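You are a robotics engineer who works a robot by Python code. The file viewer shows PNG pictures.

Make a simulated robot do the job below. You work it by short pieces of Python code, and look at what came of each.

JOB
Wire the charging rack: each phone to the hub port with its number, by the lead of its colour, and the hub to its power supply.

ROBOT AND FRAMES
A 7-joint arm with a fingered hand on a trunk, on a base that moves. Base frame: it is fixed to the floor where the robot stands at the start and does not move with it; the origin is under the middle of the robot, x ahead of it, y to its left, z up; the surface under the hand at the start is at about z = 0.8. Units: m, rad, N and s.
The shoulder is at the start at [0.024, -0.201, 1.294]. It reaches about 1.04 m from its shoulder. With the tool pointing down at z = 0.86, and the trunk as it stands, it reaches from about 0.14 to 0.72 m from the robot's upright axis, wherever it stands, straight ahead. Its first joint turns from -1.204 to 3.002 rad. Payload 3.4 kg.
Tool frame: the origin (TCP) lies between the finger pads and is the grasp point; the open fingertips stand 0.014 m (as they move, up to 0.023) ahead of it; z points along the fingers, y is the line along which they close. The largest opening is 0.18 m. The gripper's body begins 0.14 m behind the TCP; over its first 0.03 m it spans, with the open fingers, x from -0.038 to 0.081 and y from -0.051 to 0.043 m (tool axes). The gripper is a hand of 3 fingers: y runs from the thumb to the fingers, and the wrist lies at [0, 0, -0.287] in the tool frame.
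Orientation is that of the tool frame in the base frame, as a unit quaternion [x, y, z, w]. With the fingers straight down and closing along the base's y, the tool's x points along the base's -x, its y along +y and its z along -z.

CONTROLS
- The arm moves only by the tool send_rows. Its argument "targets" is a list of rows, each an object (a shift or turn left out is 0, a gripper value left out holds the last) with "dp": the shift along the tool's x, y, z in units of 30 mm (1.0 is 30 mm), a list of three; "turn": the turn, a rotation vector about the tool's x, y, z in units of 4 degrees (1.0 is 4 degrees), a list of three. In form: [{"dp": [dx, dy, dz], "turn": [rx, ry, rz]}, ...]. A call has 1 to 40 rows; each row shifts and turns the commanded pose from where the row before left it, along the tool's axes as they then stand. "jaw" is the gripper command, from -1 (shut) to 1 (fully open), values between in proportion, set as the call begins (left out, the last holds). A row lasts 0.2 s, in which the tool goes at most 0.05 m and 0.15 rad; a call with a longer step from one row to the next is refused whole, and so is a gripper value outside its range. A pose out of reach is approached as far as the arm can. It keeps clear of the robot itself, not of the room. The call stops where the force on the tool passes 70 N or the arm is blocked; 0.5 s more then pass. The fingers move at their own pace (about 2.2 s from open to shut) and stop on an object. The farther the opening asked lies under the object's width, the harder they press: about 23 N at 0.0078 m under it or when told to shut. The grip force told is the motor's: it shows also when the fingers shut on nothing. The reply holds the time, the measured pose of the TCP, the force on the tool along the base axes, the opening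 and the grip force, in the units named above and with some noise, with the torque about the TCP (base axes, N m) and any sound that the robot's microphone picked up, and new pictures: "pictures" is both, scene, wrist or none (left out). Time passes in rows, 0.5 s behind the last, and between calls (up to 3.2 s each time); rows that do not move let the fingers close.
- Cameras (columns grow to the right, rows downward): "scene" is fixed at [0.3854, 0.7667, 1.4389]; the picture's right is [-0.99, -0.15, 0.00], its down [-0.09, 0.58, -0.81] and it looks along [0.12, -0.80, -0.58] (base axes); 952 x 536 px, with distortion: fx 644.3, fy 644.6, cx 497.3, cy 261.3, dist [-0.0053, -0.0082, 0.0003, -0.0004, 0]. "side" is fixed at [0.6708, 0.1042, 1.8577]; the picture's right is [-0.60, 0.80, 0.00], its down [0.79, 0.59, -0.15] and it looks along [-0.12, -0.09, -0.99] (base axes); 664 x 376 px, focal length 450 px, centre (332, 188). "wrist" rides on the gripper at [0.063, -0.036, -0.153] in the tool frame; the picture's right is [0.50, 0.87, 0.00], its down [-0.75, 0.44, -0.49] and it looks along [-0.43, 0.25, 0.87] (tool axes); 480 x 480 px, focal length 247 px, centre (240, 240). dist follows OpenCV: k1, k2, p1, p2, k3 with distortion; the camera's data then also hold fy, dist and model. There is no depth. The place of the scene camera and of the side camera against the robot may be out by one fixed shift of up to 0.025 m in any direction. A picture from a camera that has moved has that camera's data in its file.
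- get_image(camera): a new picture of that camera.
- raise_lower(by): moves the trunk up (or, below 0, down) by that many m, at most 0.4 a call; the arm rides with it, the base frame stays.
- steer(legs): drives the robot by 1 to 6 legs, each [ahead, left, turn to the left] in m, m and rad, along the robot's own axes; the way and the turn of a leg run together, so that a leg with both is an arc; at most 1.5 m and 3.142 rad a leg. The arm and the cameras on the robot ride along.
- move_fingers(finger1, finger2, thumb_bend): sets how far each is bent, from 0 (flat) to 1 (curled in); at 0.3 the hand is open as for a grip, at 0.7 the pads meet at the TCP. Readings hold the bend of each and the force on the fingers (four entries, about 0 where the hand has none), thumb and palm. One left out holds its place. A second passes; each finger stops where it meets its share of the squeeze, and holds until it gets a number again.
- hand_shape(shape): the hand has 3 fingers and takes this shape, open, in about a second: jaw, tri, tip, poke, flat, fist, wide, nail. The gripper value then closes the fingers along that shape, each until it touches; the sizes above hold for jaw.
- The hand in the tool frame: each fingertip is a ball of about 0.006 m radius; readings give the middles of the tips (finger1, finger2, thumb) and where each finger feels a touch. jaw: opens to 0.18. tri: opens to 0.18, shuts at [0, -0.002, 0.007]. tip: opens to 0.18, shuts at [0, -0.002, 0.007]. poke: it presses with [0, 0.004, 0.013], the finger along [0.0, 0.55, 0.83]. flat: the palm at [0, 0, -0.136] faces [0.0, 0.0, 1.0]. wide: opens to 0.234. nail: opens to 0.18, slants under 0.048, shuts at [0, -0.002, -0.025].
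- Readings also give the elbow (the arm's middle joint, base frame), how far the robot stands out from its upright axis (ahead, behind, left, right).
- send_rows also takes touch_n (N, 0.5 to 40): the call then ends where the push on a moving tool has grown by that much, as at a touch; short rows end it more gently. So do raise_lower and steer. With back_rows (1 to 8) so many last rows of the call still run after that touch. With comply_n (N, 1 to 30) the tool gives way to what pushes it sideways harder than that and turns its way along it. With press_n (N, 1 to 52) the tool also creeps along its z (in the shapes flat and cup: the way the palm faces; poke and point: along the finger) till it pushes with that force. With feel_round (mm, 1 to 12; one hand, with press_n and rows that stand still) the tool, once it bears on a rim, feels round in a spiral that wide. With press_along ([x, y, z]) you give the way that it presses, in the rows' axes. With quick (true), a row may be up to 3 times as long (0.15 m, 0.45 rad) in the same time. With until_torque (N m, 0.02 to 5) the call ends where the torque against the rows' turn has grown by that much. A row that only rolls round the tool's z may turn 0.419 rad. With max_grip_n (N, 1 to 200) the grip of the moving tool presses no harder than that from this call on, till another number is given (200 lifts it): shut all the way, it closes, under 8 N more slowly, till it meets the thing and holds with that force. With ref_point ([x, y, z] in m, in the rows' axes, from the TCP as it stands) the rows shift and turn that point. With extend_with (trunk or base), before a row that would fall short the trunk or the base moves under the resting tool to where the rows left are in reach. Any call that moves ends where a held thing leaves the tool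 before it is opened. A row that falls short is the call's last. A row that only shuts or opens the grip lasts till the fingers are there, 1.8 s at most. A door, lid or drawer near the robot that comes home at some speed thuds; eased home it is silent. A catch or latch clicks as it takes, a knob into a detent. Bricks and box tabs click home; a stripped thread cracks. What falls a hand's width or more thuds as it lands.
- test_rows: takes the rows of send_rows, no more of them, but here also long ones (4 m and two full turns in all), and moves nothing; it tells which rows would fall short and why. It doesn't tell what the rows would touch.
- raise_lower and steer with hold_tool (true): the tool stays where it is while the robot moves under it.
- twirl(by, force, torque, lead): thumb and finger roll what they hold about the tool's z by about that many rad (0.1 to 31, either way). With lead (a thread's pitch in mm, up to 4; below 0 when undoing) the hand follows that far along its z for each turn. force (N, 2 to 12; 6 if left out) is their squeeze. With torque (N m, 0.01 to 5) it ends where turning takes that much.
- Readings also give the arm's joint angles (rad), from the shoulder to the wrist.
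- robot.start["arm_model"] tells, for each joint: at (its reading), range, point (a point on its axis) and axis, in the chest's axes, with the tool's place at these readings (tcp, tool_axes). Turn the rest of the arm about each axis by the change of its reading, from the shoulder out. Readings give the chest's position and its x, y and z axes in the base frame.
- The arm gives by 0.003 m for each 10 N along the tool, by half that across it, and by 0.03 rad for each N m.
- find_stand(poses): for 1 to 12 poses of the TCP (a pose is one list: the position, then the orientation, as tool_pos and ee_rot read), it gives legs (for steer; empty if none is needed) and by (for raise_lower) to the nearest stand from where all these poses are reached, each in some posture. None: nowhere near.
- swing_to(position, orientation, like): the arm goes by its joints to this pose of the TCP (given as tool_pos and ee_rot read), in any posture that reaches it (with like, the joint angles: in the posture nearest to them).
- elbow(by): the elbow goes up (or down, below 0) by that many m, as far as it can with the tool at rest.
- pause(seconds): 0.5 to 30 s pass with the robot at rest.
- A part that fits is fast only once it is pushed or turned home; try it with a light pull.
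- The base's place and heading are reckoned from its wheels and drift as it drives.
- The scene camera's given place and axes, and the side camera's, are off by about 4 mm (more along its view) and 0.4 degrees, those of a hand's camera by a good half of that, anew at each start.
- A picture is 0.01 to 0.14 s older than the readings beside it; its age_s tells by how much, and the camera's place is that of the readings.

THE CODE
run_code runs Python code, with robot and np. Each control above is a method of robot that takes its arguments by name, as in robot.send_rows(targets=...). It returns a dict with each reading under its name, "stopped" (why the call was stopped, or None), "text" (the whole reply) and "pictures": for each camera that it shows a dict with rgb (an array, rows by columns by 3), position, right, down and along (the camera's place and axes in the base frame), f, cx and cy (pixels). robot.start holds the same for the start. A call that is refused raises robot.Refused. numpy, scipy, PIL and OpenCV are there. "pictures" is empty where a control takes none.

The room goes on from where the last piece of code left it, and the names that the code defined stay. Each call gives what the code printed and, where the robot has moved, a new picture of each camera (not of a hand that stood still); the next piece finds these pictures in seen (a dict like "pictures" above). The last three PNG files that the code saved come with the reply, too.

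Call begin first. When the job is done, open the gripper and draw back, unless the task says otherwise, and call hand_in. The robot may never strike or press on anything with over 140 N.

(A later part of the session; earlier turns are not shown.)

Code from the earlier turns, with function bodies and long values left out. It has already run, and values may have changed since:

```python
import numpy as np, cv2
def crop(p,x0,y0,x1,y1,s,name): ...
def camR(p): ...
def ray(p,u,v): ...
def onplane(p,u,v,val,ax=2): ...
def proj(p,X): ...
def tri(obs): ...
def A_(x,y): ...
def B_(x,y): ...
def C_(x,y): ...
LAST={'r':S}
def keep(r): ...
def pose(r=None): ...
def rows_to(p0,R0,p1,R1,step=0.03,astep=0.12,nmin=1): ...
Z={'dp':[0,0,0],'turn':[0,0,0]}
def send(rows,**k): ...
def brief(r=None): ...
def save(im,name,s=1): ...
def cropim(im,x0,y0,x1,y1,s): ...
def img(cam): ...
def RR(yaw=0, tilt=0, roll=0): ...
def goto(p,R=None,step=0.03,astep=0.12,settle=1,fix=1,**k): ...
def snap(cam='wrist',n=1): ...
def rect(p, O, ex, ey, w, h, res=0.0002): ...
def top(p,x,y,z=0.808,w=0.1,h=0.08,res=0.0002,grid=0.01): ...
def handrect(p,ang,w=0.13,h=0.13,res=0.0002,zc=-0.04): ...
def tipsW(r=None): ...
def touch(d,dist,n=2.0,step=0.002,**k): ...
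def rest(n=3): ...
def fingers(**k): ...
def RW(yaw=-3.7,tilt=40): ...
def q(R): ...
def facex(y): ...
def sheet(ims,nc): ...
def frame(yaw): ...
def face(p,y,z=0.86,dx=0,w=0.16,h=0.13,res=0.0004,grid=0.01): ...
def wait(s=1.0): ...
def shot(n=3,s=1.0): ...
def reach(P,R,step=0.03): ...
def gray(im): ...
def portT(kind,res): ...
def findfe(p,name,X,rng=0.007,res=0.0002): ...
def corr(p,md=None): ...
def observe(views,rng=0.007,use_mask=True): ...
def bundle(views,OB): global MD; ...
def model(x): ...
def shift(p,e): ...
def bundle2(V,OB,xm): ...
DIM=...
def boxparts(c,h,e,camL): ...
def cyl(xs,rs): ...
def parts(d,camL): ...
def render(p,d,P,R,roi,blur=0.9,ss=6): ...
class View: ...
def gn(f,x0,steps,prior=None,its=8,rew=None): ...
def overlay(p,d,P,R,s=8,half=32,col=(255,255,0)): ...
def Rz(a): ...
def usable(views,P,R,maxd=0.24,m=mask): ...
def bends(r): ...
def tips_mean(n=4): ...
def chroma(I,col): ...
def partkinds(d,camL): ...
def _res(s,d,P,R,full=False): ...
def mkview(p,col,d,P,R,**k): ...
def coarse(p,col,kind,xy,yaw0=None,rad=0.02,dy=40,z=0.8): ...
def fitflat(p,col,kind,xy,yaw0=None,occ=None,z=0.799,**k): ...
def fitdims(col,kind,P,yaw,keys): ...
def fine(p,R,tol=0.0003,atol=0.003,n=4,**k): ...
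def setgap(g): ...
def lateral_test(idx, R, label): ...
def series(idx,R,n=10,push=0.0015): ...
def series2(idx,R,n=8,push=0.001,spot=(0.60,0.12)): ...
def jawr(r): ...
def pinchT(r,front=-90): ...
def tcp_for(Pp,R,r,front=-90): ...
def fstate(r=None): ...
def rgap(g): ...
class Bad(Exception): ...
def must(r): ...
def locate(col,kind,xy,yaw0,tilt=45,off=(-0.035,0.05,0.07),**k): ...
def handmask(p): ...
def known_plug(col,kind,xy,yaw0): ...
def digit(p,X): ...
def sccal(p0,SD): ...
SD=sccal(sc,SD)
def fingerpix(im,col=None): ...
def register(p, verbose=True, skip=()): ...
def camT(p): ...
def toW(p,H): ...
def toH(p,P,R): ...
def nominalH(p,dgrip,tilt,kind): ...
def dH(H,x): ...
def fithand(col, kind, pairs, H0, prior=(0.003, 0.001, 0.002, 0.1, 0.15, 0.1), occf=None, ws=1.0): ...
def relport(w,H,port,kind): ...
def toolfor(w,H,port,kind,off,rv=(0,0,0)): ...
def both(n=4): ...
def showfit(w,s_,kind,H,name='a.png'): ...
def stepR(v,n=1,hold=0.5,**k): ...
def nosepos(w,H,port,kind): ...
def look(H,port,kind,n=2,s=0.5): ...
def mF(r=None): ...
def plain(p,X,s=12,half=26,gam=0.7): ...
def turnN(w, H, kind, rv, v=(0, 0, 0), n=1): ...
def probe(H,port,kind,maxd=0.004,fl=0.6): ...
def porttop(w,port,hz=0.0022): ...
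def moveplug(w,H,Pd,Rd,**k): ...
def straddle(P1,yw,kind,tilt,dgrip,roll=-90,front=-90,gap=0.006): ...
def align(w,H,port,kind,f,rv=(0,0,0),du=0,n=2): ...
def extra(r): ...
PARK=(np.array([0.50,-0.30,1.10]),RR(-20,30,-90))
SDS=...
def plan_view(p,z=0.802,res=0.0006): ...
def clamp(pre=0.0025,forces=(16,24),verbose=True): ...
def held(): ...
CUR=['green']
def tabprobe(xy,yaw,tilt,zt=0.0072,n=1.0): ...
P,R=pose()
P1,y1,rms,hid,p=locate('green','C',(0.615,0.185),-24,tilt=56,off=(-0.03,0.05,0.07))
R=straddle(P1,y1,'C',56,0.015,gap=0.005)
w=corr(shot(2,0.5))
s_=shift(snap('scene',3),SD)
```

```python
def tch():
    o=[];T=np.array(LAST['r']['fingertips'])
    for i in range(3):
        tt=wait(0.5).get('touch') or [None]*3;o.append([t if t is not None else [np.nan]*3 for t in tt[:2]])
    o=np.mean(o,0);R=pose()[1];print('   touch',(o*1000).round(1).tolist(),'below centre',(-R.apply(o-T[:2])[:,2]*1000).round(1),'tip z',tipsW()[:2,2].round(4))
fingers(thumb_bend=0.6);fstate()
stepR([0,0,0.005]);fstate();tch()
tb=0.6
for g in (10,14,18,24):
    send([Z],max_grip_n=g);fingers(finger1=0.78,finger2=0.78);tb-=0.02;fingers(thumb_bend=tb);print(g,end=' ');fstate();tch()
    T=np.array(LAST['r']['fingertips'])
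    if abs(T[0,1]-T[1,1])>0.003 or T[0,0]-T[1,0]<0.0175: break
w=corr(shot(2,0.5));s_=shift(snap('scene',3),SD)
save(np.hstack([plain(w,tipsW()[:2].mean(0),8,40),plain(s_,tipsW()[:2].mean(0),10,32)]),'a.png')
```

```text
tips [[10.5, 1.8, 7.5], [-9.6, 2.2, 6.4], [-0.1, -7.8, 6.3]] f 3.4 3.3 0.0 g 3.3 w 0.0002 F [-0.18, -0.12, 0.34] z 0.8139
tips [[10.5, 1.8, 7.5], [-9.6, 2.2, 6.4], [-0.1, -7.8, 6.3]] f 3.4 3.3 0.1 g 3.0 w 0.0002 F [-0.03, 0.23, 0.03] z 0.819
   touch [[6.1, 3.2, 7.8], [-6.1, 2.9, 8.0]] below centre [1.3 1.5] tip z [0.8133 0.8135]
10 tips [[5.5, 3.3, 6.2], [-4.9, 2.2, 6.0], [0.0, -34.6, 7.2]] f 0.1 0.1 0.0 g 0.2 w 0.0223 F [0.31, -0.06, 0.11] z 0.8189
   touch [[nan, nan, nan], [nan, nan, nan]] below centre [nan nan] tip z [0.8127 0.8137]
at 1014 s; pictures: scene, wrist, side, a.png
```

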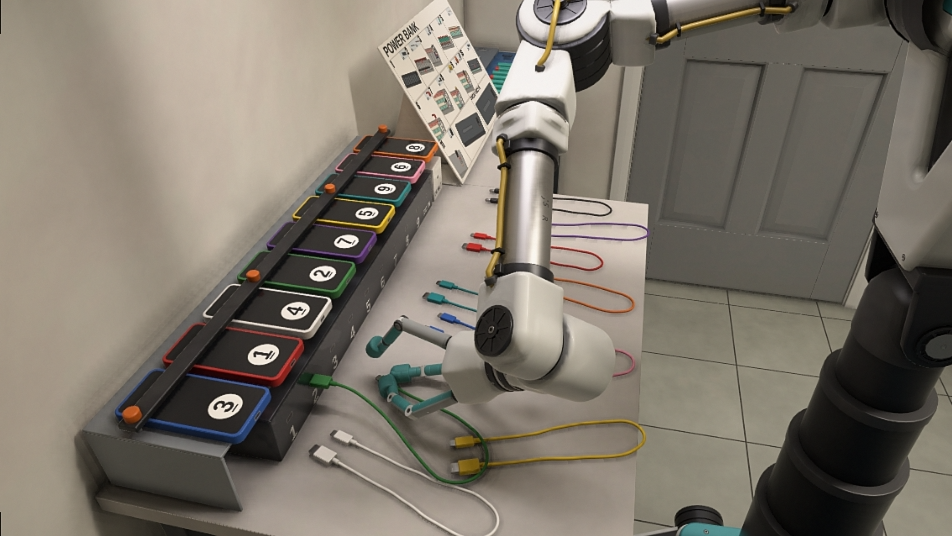

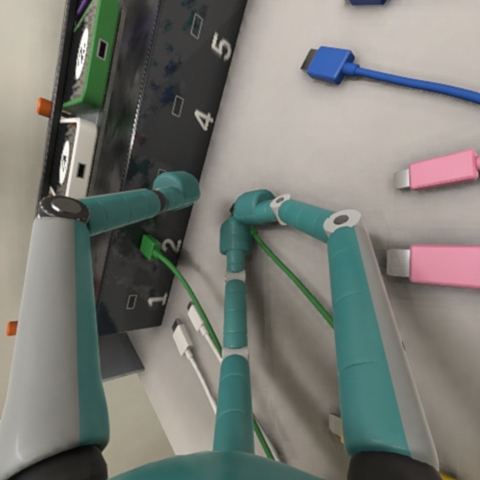

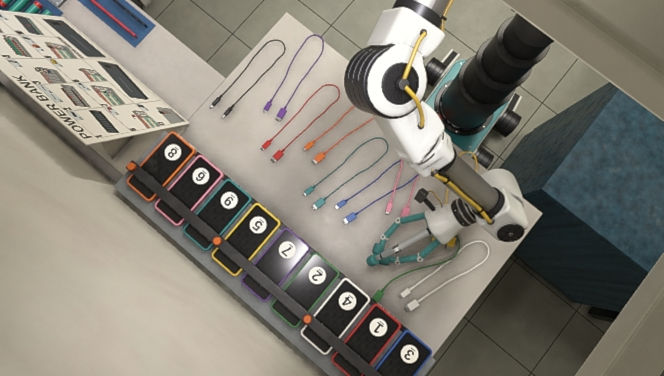

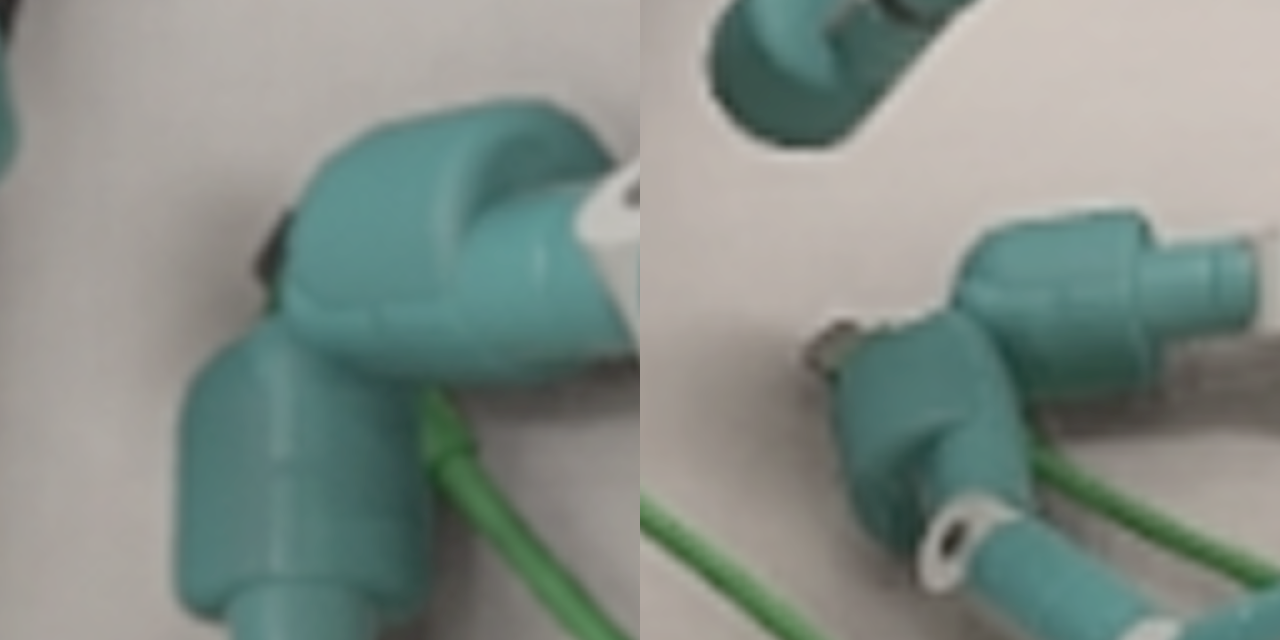

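```python
P,R=pose();goto(P+[-0.02,0,0.08],R,fix=0,step=0.01,jaw=jawr(0.021),max_grip_n=20)
must(goto(np.array([0.52,0.0,0.98]),RR(0,45,-90),fix=0))
import time;t0=time.time()
for x in (0.35,0.42,0.5):
  for y in (-0.25,-0.1,0.05,0.2,0.33):
    s=''
    for yw in (-90,-60,-30,0,30,60,90,120):
        ok,tx=reach(np.array([x,y,0.817]),RR(yw,50,-90));s+=(' %4d'%yw if ok else '    .')
    print(x,y,s)
print(time.time()-t0)
must(goto(*PARK,fix=0));wait(0.5)
save(plan_view(shift(snap('side',6),SDS)),'a.png')
```

```text
0.35 -0.25   -90  -60    .    .   30   60   90  120
0.35 -0.1     .  -60  -30    .   30   60   90  120
0.35 0.05     .    .  -30    0    .   60   90  120
0.35 0.2     .  -60  -30    0    .   60   90  120
0.35 0.33     .    .    .    0   30   60   90  120
0.42 -0.25   -90  -60    .    0   30   60   90  120
0.42 -0.1   -90  -60  -30    .   30   60   90  120
0.42 0.05   -90  -60  -30    0   30   60   90  120
0.42 0.2   -90  -60  -30    0    .   60   90  120
0.42 0.33     .    .  -30    0   30   60   90  120
0.5 -0.25   -90  -60    .    0   30   60   90  120
0.5 -0.1   -90  -60  -30    .   30   60   90  120
0.5 0.05   -90  -60  -30    0   30   60   90  120
0.5 0.2   -90  -60  -30    0    .   60   90  120
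0.5 0.33     .    .  -30    0   30   60   90  120
22.801698207855225
at 1023 s; pictures: scene, wrist, side, a.png
```

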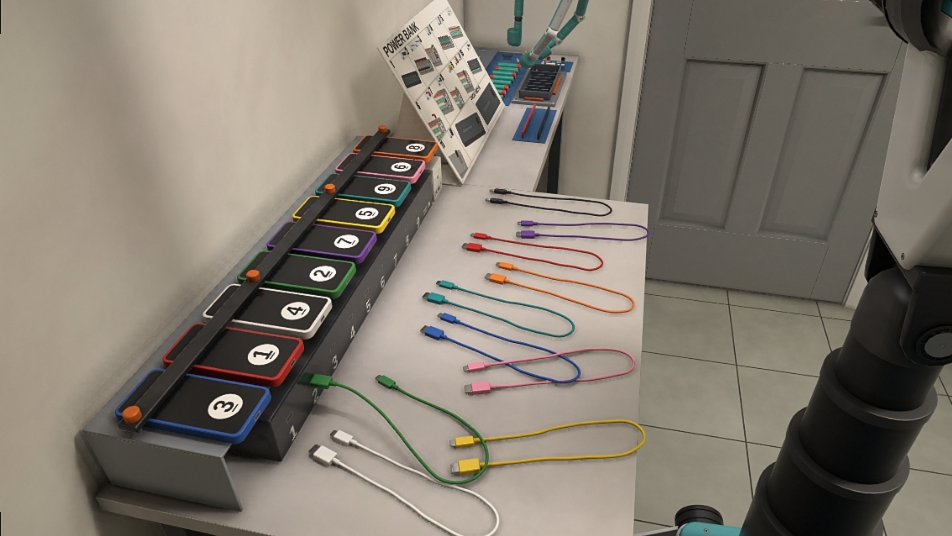

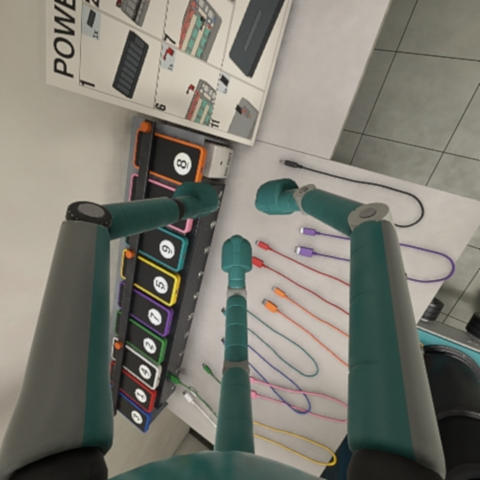

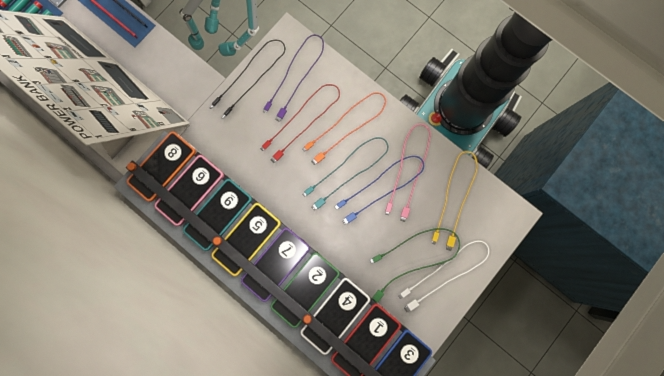

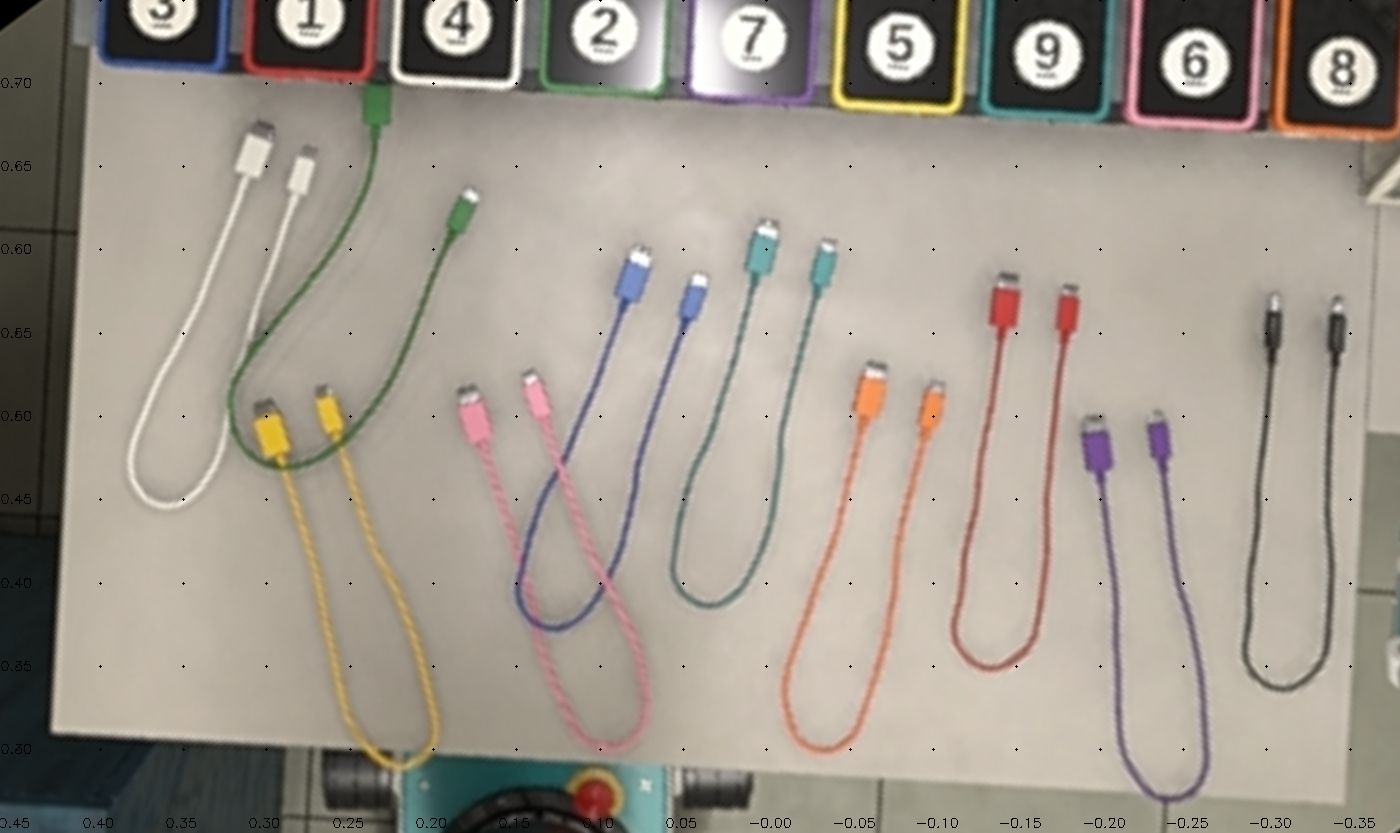

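```python
def rise(z=0.90,**k):
    P,R=pose()
    if P[2]<z: return goto(np.r_[P[:2],z],R,fix=0,step=0.012,**k)
def travel(P,R,step=0.025,astep=0.1,**k):
    ok,tx=reach(np.array(P,float),R,step)
    if not ok: raise Bad(tx)
    return must(goto(np.array(P,float),R,fix=0,step=step,astep=astep,**k))
def pinch6(pre):
    stepR([0,0,-pre],hold=0.5);send([Z]*2,jaw=-1,max_grip_n=6);wait(0.6);fstate()
    if min(LAST['r']['finger forces'][:2])<3.5: raise Bad('no pinch')
GR={}
def pick(col,kind,xy,yaw,strong=False,tilt=None,d=None,gap=0.005,off=(-0.035,0.05,0.07),lift=0.012,maxrms=6):
    CUR[0]=col;tilt=tilt or (45 if kind=='A' else 55);d=d or (0.018 if kind=='A' else 0.015)
    send([Z]*3,jaw=jawr(0.021),max_grip_n=20)
    P1,y1,rms,hid,p=locate(col,kind,xy,yaw,tilt=tilt,off=off)
    save(np.hstack([cv2.resize(p['rgb'],(640,640)),overlay(p,DIM[kind],P1,Rz(y1),10,32)]),'loc.png')
    if rms>maxrms or hid: raise Bad('poor fit')
    straddle(P1,y1,kind,tilt,d,gap=gap)
    if strong: clamp(0.0025,(16,24),verbose=False);fstate()
    else: pinch6(0.0025 if kind=='A' else 0.003)
    GR.update(col=col,kind=kind,tilt=tilt,d=d,strong=strong)
    P,R=pose();must(goto(P+[0,0,lift],R,fix=0,step=0.004));held();fstate()
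def ballsT(): T=np.array(LAST['r']['fingertips']);return (T[0]+T[1])/2
def carry(xy,yaw,h,step=0.015,**k):
    # brings the middle of the plug's body to xy, h over the table
    R=RR(yaw,GR['tilt'],-90);c=np.r_[xy,0.8075+h]+Rz(np.radians(yaw)).apply([DIM[GR['kind']]['L']/2-GR['d'],0,0])
    r=travel(c-R.apply(ballsT()),R,step=step,astep=0.06,**k);held();print('at',np.round(xy,3),yaw,h,'F',r['force'],'ff',r['finger forces'][:2])
def putdown(up=0.05):
    r=touch([0,0,-1],0.02,n=1.2,step=0.0015);print('down',r['stopped'] is not None,tipsW()[:2,2].round(4))
    stepR([0,0,0.0015],hold=0);send([Z]*5,jaw=jawr(rgap(DIM[GR['kind']]['W']+0.008)),max_grip_n=10);fstate()
    P,R=pose();goto(P+[0,0,0.015],R,fix=0,step=0.004);P,R=pose();goto(P+[0,0,up-0.015],R,fix=0,step=0.012,jaw=jawr(0.021))
travel([0.52,-0.12,0.93],RR(-7,45,-90))
pick('red','A',(0.566,-0.142),-7)
```

```text
located red A [ 0.5762 -0.1447  0.8025] -6.9 rms 3.8 hidden corners 0
recheck [ 1.7 -0.8  0. ] -0.4 7.8
down True [0.8074 0.8087 0.8261]
tips [[12.5, 4.2, 5.3], [-12.1, 4.3, 6.8], [0.4, -2.3, 4.9]] f 5.6 5.7 1.7 g 6.4 w 0.008 F [0.05, 0.26, 0.37] z 0.8155
tips [[12.7, 4.7, 6.6], [-11.4, 5.5, 6.9], [0.3, -0.4, 5.5]] f 6.0 6.1 1.0 g 6.2 w 0.0071 F [0.5, -0.9, -0.8] z 0.8276
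at 1041 s; pictures: scene, wrist, side, loc.png
```

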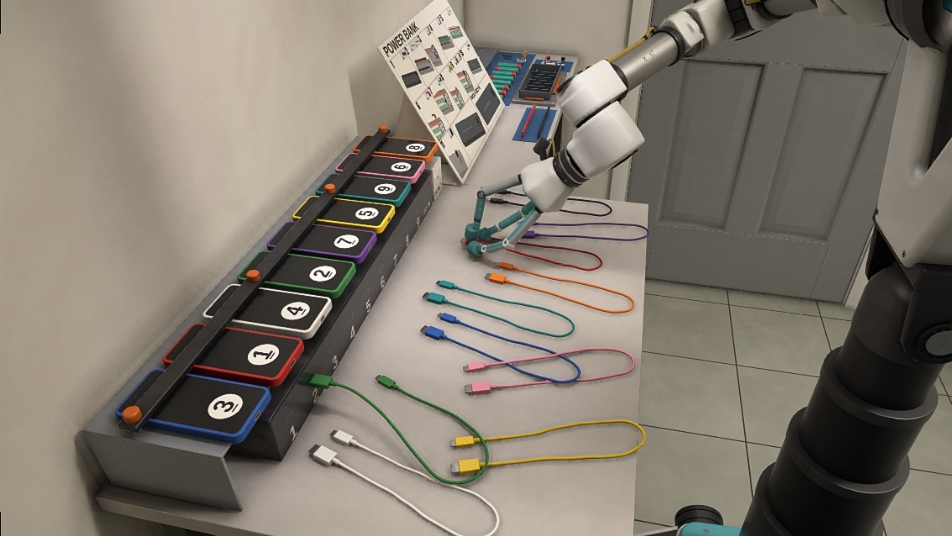

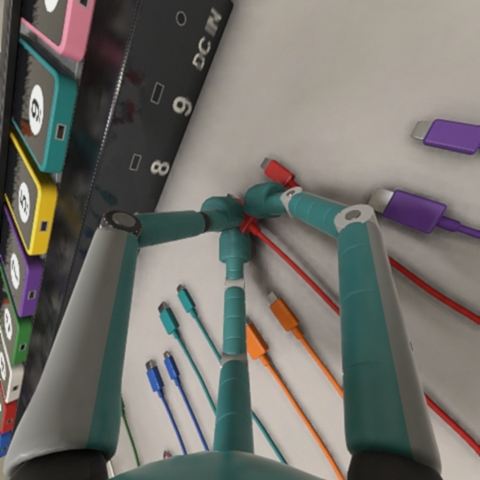

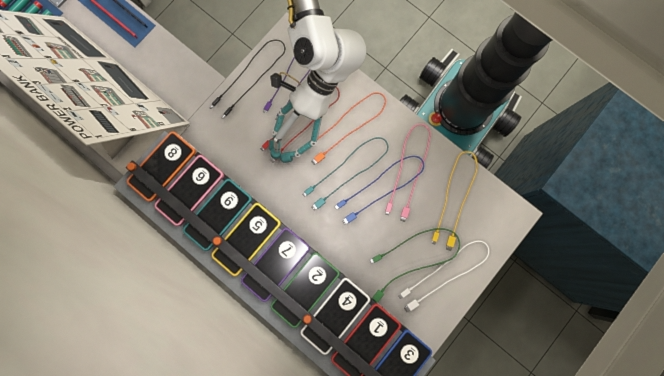

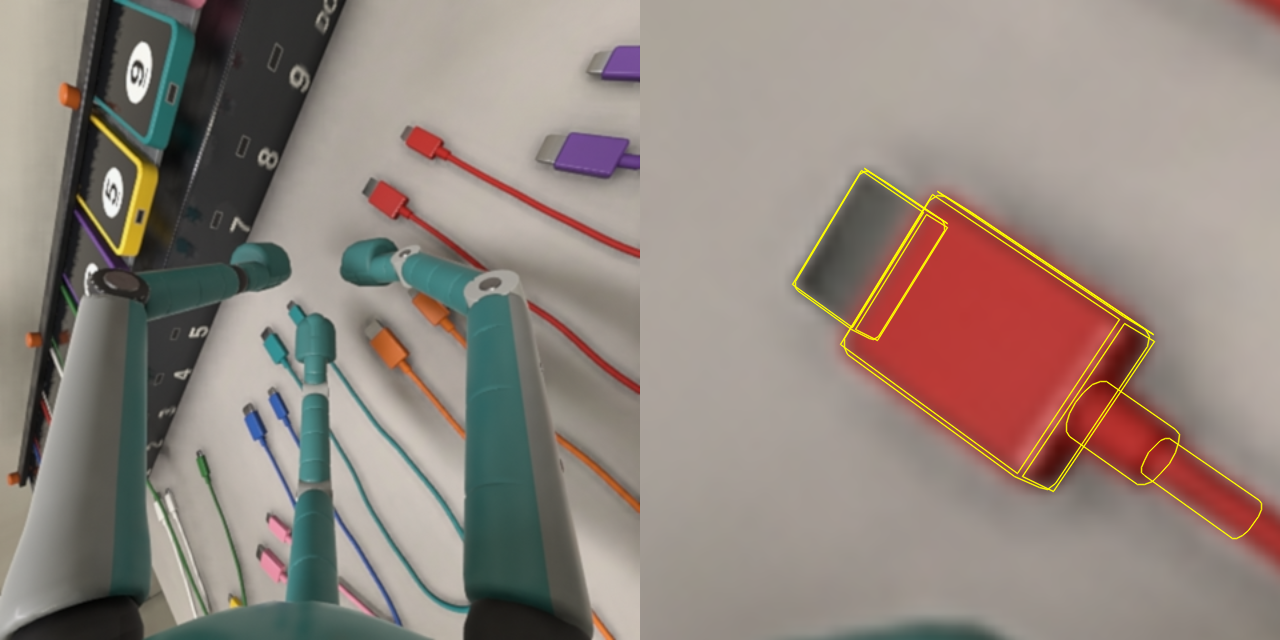

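```python
fingers(thumb_bend=0.6);fstate();tch()
P,R=pose();must(goto(P+[0,0,-0.007],R,fix=0,step=0.004))
tb=0.6
for g in (16,24):
    send([Z],max_grip_n=g);fingers(finger1=0.78,finger2=0.78);tb-=0.02;fingers(thumb_bend=tb);print(g,end=' ');fstate();tch()
```

```text
tips [[12.7, 4.7, 6.6], [-11.4, 5.5, 6.9], [-0.1, -8.8, 5.0]] f 3.3 3.3 0.0 g 2.9 w 0.0045 F [-0.11, -0.33, -0.04] z 0.8275
   touch [[7.8, 5.2, 7.2], [-8.4, 5.2, 6.5]] below centre [ 0.8 -0.5] tip z [0.8195 0.8187]
16 tips [[12.6, 2.9, 6.6], [-11.4, 3.1, 7.3], [-0.2, -35.5, 7.3]] f 6.1 6.1 0.0 g 5.9 w 0.0257 F [-0.01, 0.12, 0.04] z 0.8209
   touch [[8.2, 2.5, 7.5], [-8.1, 2.9, 7.0]] below centre [ 0.3 -0.4] tip z [0.8142 0.8135]
24 tips [[12.0, 0.3, 6.6], [-11.4, 1.0, 5.8], [0.2, -37.2, 6.9]] f 9.0 9.0 0.0 g 8.8 w 0.0253 F [0.26, 0.35, -0.02] z 0.8209
   touch [[8.0, 0.9, 6.0], [-7.9, 0.8, 6.3]] below centre [0.  0.2] tip z [0.816  0.8161]
at 1052 s; pictures: scene, wrist, side
```

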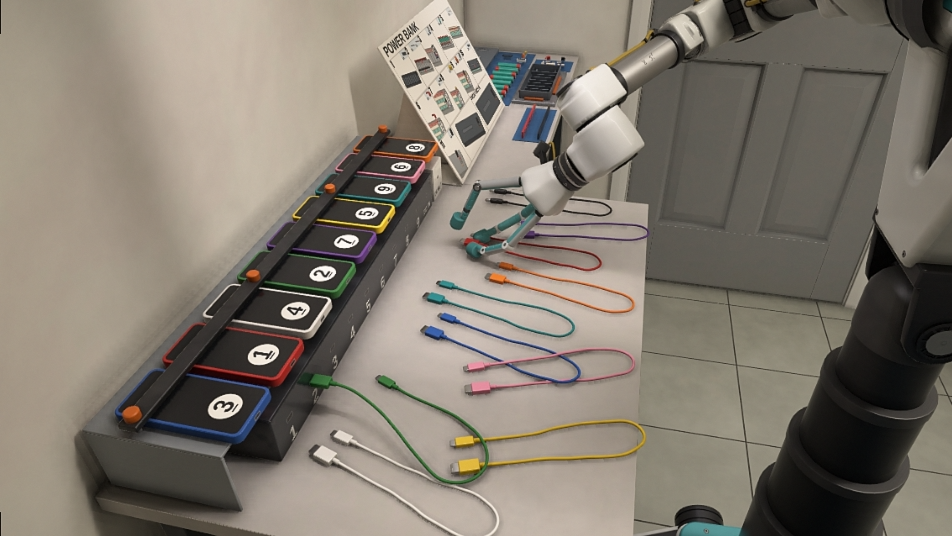

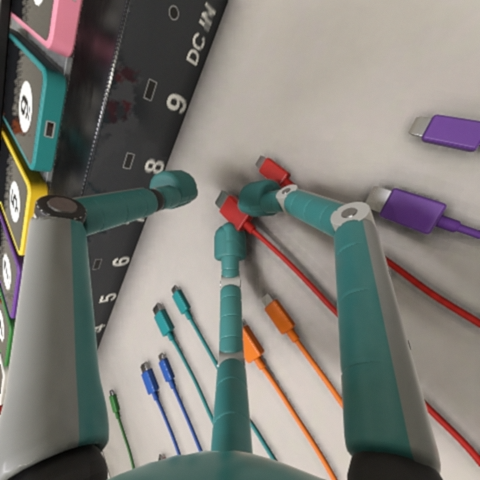

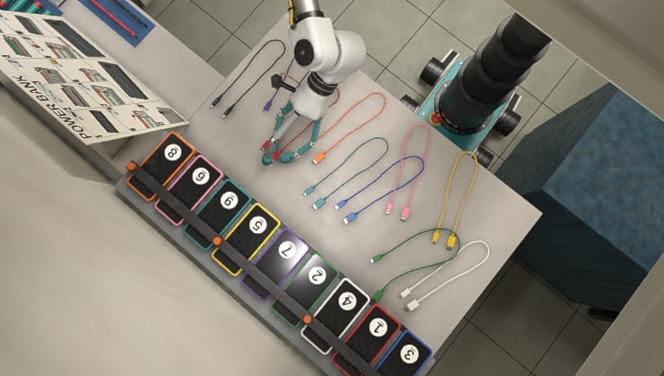

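```python
GR['strong']=True
carry((0.555,-0.14),-5,0.05);carry((0.535,-0.125),5,0.11)
carry((0.50,-0.04),30,0.12);carry((0.43,0.015),60,0.11);carry((0.35,0.035),85,0.07);carry((0.33,0.035),88,0.03)
```

```text
at [ 0.555 -0.14 ] -5 0.05 F [0.6, -0.5, -0.4] ff [9.0, 9.0]
at [ 0.535 -0.125] 5 0.11 F [0.0, -0.5, 0.2] ff [8.9, 9.0]
at [ 0.5  -0.04] 30 0.12 F [0.1, -0.6, 0.0] ff [9.1, 9.0]
at [0.43  0.015] 60 0.11 F [0.1, 0.6, 0.3] ff [8.9, 8.9]
at [0.35  0.035] 85 0.07 F [0.5, 0.3, 0.3] ff [8.9, 8.9]
at [0.33  0.035] 88 0.03 F [-0.5, 1.0, 0.7] ff [8.8, 8.8]
at 1064 s; pictures: scene, wrist, side
```

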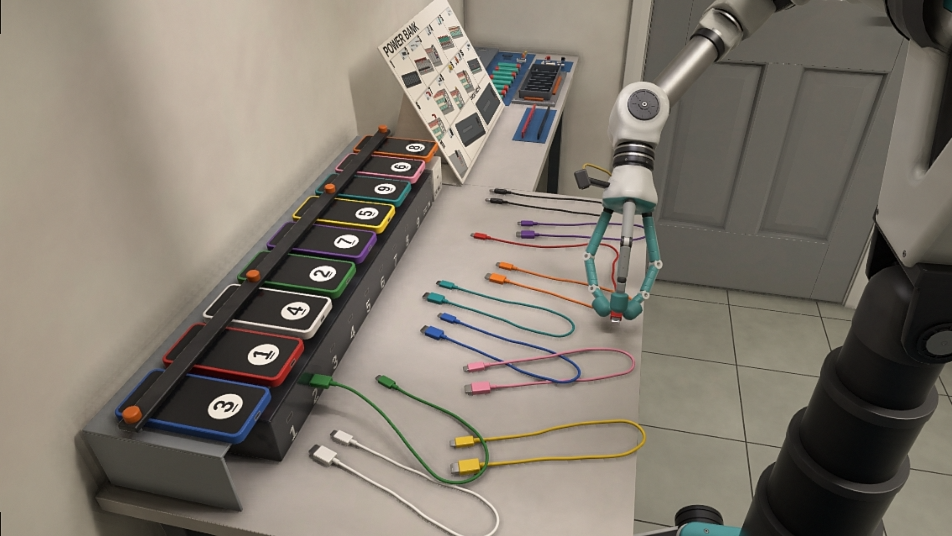

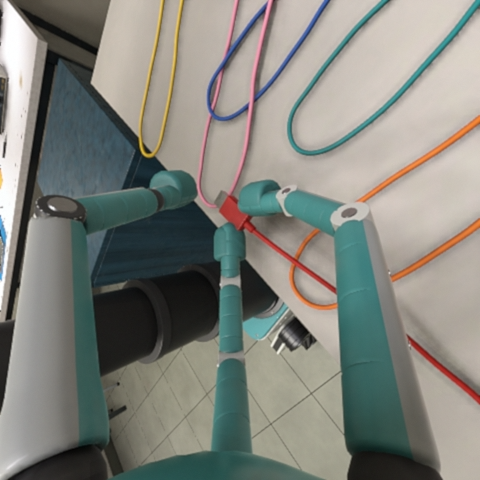

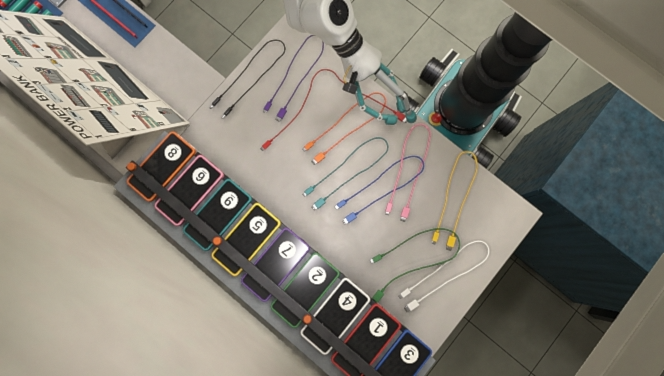

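```python
def putdown(up=0.05):
    r=touch([0,0,-1],0.022,n=1.2,step=0.0015);print('down',r['stopped'] is not None,tipsW()[:2,2].round(4))
    P,R=pose();send(rows_to(P,R,P+[0,0,0.006 if GR['strong'] else 0.004],R,0.0012)+[Z]*2,jaw=jawr(rgap(DIM[GR['kind']]['W']+0.008)),max_grip_n=10);fstate()
    P,R=pose();goto(P+[0,0,0.012],R,fix=0,step=0.004);P,R=pose();goto(P+[0,0,up-0.012],R,fix=0,step=0.012,jaw=jawr(0.021))
carry((0.328,0.035),88,0.012);putdown()
rise(0.90);travel([0.45,-0.08,0.92],RR(40,50,-90));travel([0.53,-0.13,0.90],RR(-7,55,-90))
pick('red','C',(0.562,-0.18),-7);tch();wait(10);fstate();tch()
```

```text
at [0.328 0.035] 88 0.012 F [0.2, 0.0, -1.1] ff [8.9, 8.9]
down True [0.8071 0.8072]
tips [[17.2, 11.3, 7.3], [-17.8, 10.3, 6.9], [-0.2, -19.8, 7.4]] f 1.7 1.9 0.1 g 0.0 w 0.0285 F [-0.33, -0.15, 3.45] z 0.8209
located red C [ 0.5721 -0.182   0.8018] -10.4 rms 4.2 hidden corners 0
recheck [-0.7  2.4  0. ] 2.3 12.8
down True [0.8072 0.8074 0.8263]
tips [[11.6, 3.4, 6.5], [-10.2, 4.1, 7.1], [-0.3, -2.1, 5.3]] f 5.5 5.6 0.0 g 5.5 w 0.0052 F [-0.59, -0.21, 1.44] z 0.8137
tips [[11.6, 3.4, 6.5], [-10.2, 4.1, 7.1], [-0.3, -1.3, 4.2]] f 4.6 5.3 0.0 g 5.8 w 0.0051 F [0.3, -0.2, 0.7] z 0.8247
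   touch [[6.1, 4.1, 7.3], [-4.7, 3.0, 7.3]] below centre [ 1.  -0.8] tip z [0.818  0.8172]
tips [[11.6, 3.4, 6.5], [-10.2, 4.1, 7.1], [-0.3, -1.3, 4.2]] f 4.6 5.2 0.0 g 5.8 w 0.0051 F [-0.02, 0.01, -0.11] z 0.8246
   touch [[5.8, 4.0, 7.1], [-5.0, 2.9, 7.3]] below centre [ 0.9 -0.9] tip z [0.818  0.8172]
at 1105 s; pictures: scene, wrist, side, loc.png
```

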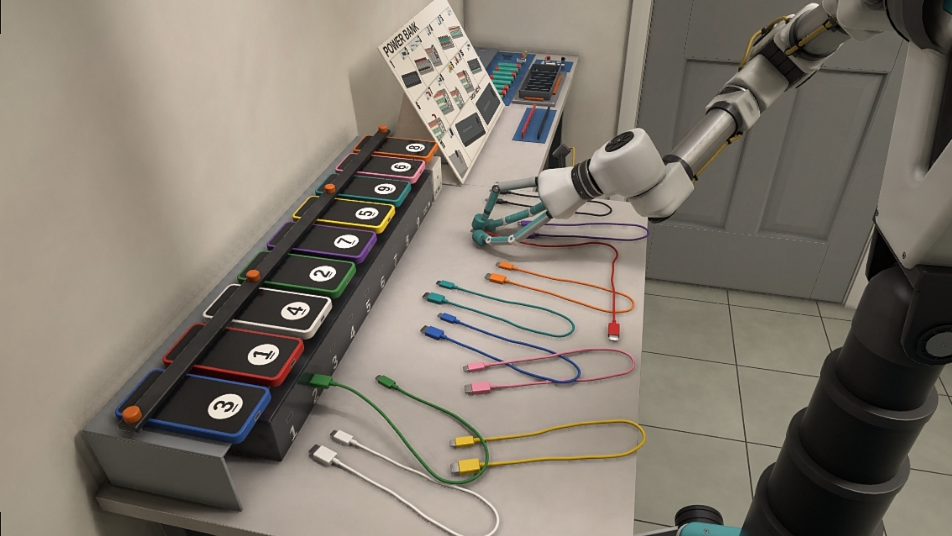

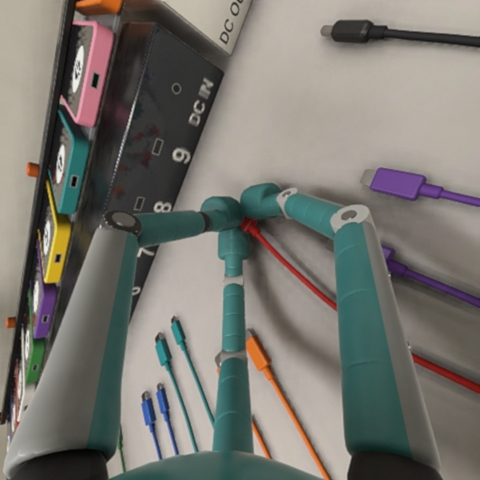

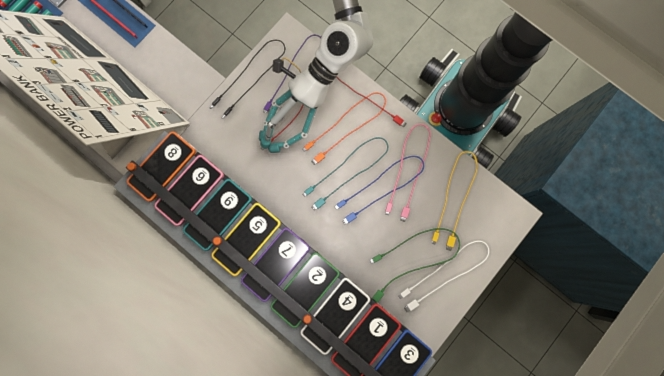

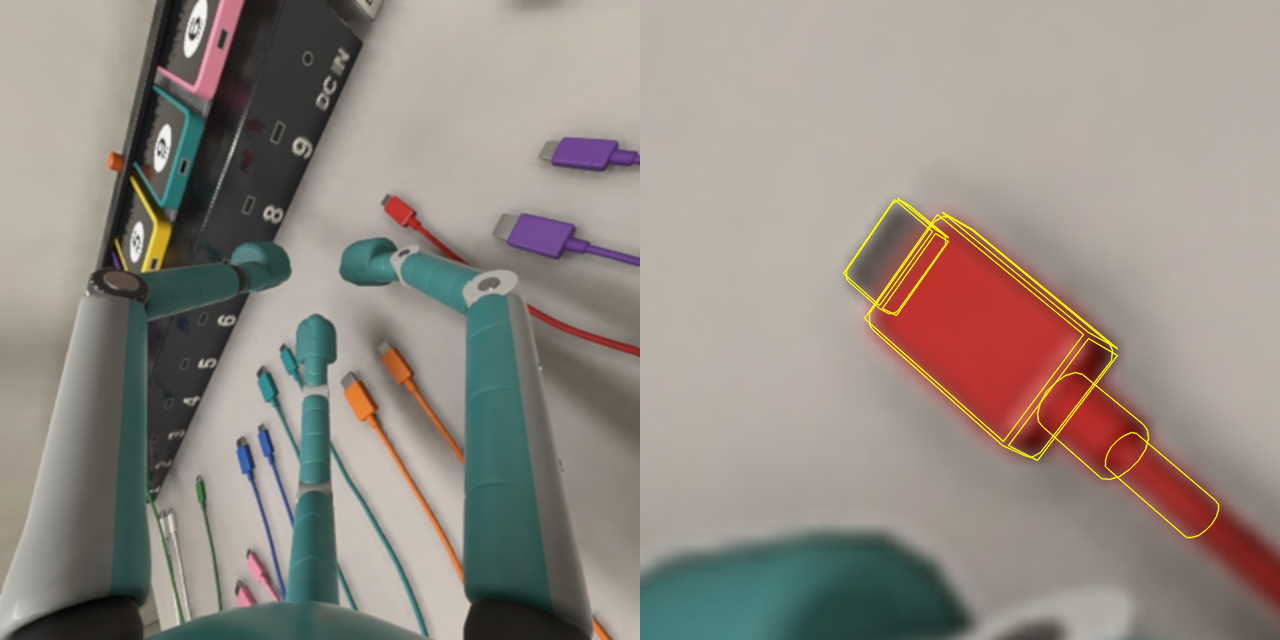

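```python
P,R=pose();must(goto(P+[0,0,-0.006],R,fix=0,step=0.004))
fingers(thumb_bend=0.55);fstate();tch()
ims=[]
w=corr(shot(3,0.5));ims.append(plain(w,tipsW()[:2].mean(0),8,40))
tb=0.55
for g in (16,24):
    send([Z],max_grip_n=g);fingers(finger1=0.78,finger2=0.78);fstate();tb-=0.02;fingers(thumb_bend=tb);print(g,end=' ');fstate();tch()
    T=np.array(LAST['r']['fingertips'])
    if abs(T[0,1]-T[1,1])>0.003 or T[0,0]-T[1,0]<0.0175: break
w=corr(shot(3,0.5));ims.append(plain(w,tipsW()[:2].mean(0),8,40))
save(np.hstack(ims),'a.png')
```

```text
tips [[10.9, 2.3, 5.7], [-10.0, 2.8, 8.2], [-0.8, -12.0, 6.4]] f 3.2 3.3 0.1 g 3.9 w 0.0031 F [-0.07, 0.13, -0.04] z 0.8202
   touch [[5.7, 3.4, 7.0], [-5.6, 2.7, 7.9]] below centre [ 1.6 -0.2] tip z [0.8151 0.8133]
tips [[5.2, -0.8, 4.2], [-3.6, 0.1, 5.1], [-0.2, -39.3, 6.6]] f 0.1 0.1 0.1 g 0.1 w 0.0254 F [-0.09, -0.29, 0.15] z 0.8203
16 tips [[5.2, -0.8, 4.2], [-3.6, 0.1, 5.1], [-0.4, -43.9, 6.8]] f 0.0 0.0 0.0 g 0.0 w 0.0302 F [0.04, 0.13, 0.22] z 0.8203
   touch [[nan, nan, nan], [nan, nan, nan]] below centre [nan nan] tip z [0.8185 0.8173]
at 1114 s; pictures: scene, wrist, side, a.png
```

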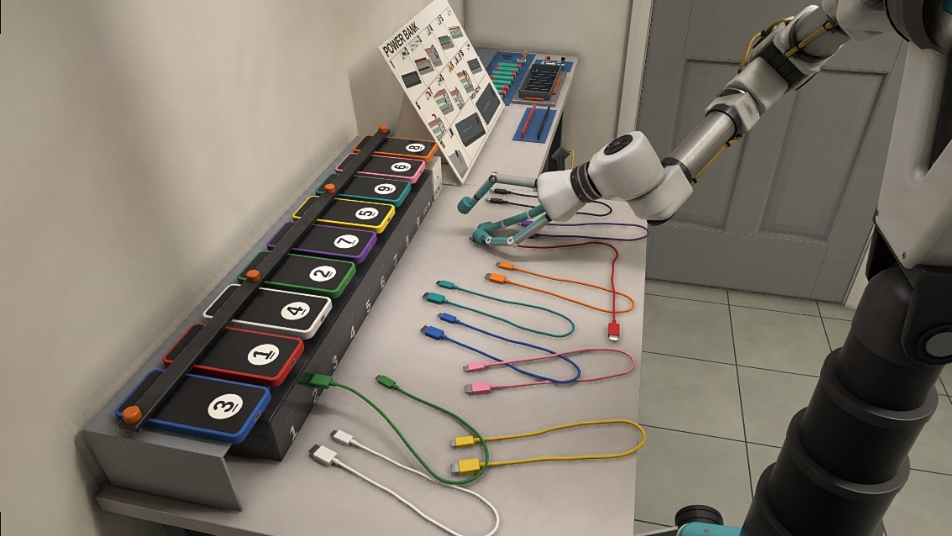

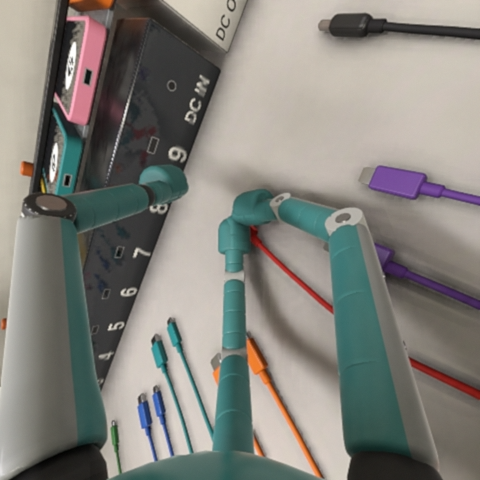

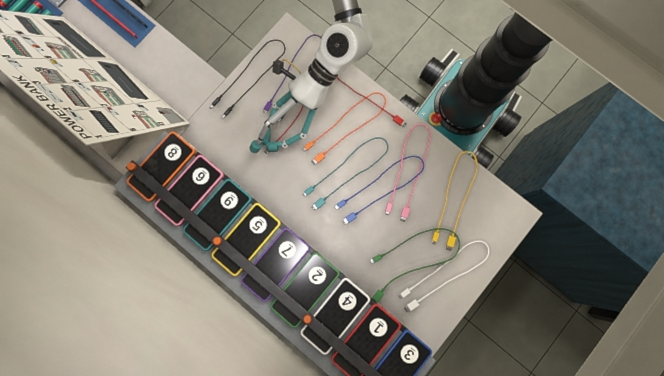

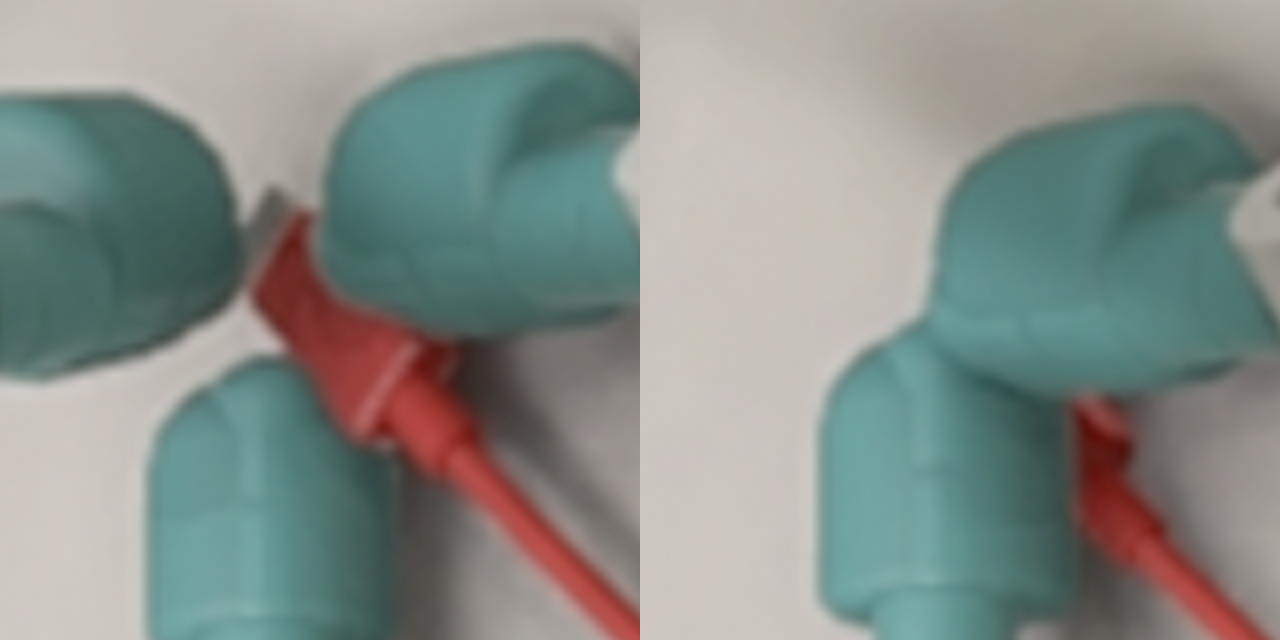

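```python
P,R=pose();goto(P+[0,0,0.04],R,fix=0,step=0.008);send([Z]*5,jaw=jawr(0.021),max_grip_n=20)
CUR[0]='red'
P1,y1,rms,hid,p=locate('red','C',(0.56,-0.18),-10,tilt=55,off=(-0.02,0.05,0.07))
save(np.hstack([cv2.resize(p['rgb'],(640,640)),overlay(p,DIM['C'],P1,Rz(y1),10,32)]),'loc.png')
assert rms<6 and hid==0
straddle(P1,y1,'C',55,0.013,gap=0.005);stepR([0,0,-0.0045],hold=0.5);fstate()
send([Z]*2,jaw=-1,max_grip_n=6);fstate();fingers(thumb_bend=0.55);fstate();tch()
w=corr(shot(3,0.5));ims=[plain(w,tipsW()[:2].mean(0),8,40)]
P,R=pose();must(goto(P+[0,0,0.009],R,fix=0,step=0.003));fstate();tch()
w=corr(shot(3,0.5));ims.append(plain(w,tipsW()[:2].mean(0),8,40));save(np.hstack(ims),'a.png')
```

```text
located red C [ 0.5727 -0.1706  0.8018] -6.1 rms 3.3 hidden corners 2
Traceback (most recent call last):
  File "code86", line 5, in <module>
    assert rms<6 and hid==0
           ^^^^^^^^^^^^^^^^
AssertionError
at 1119 s; pictures: scene, wrist, side, loc.png
```

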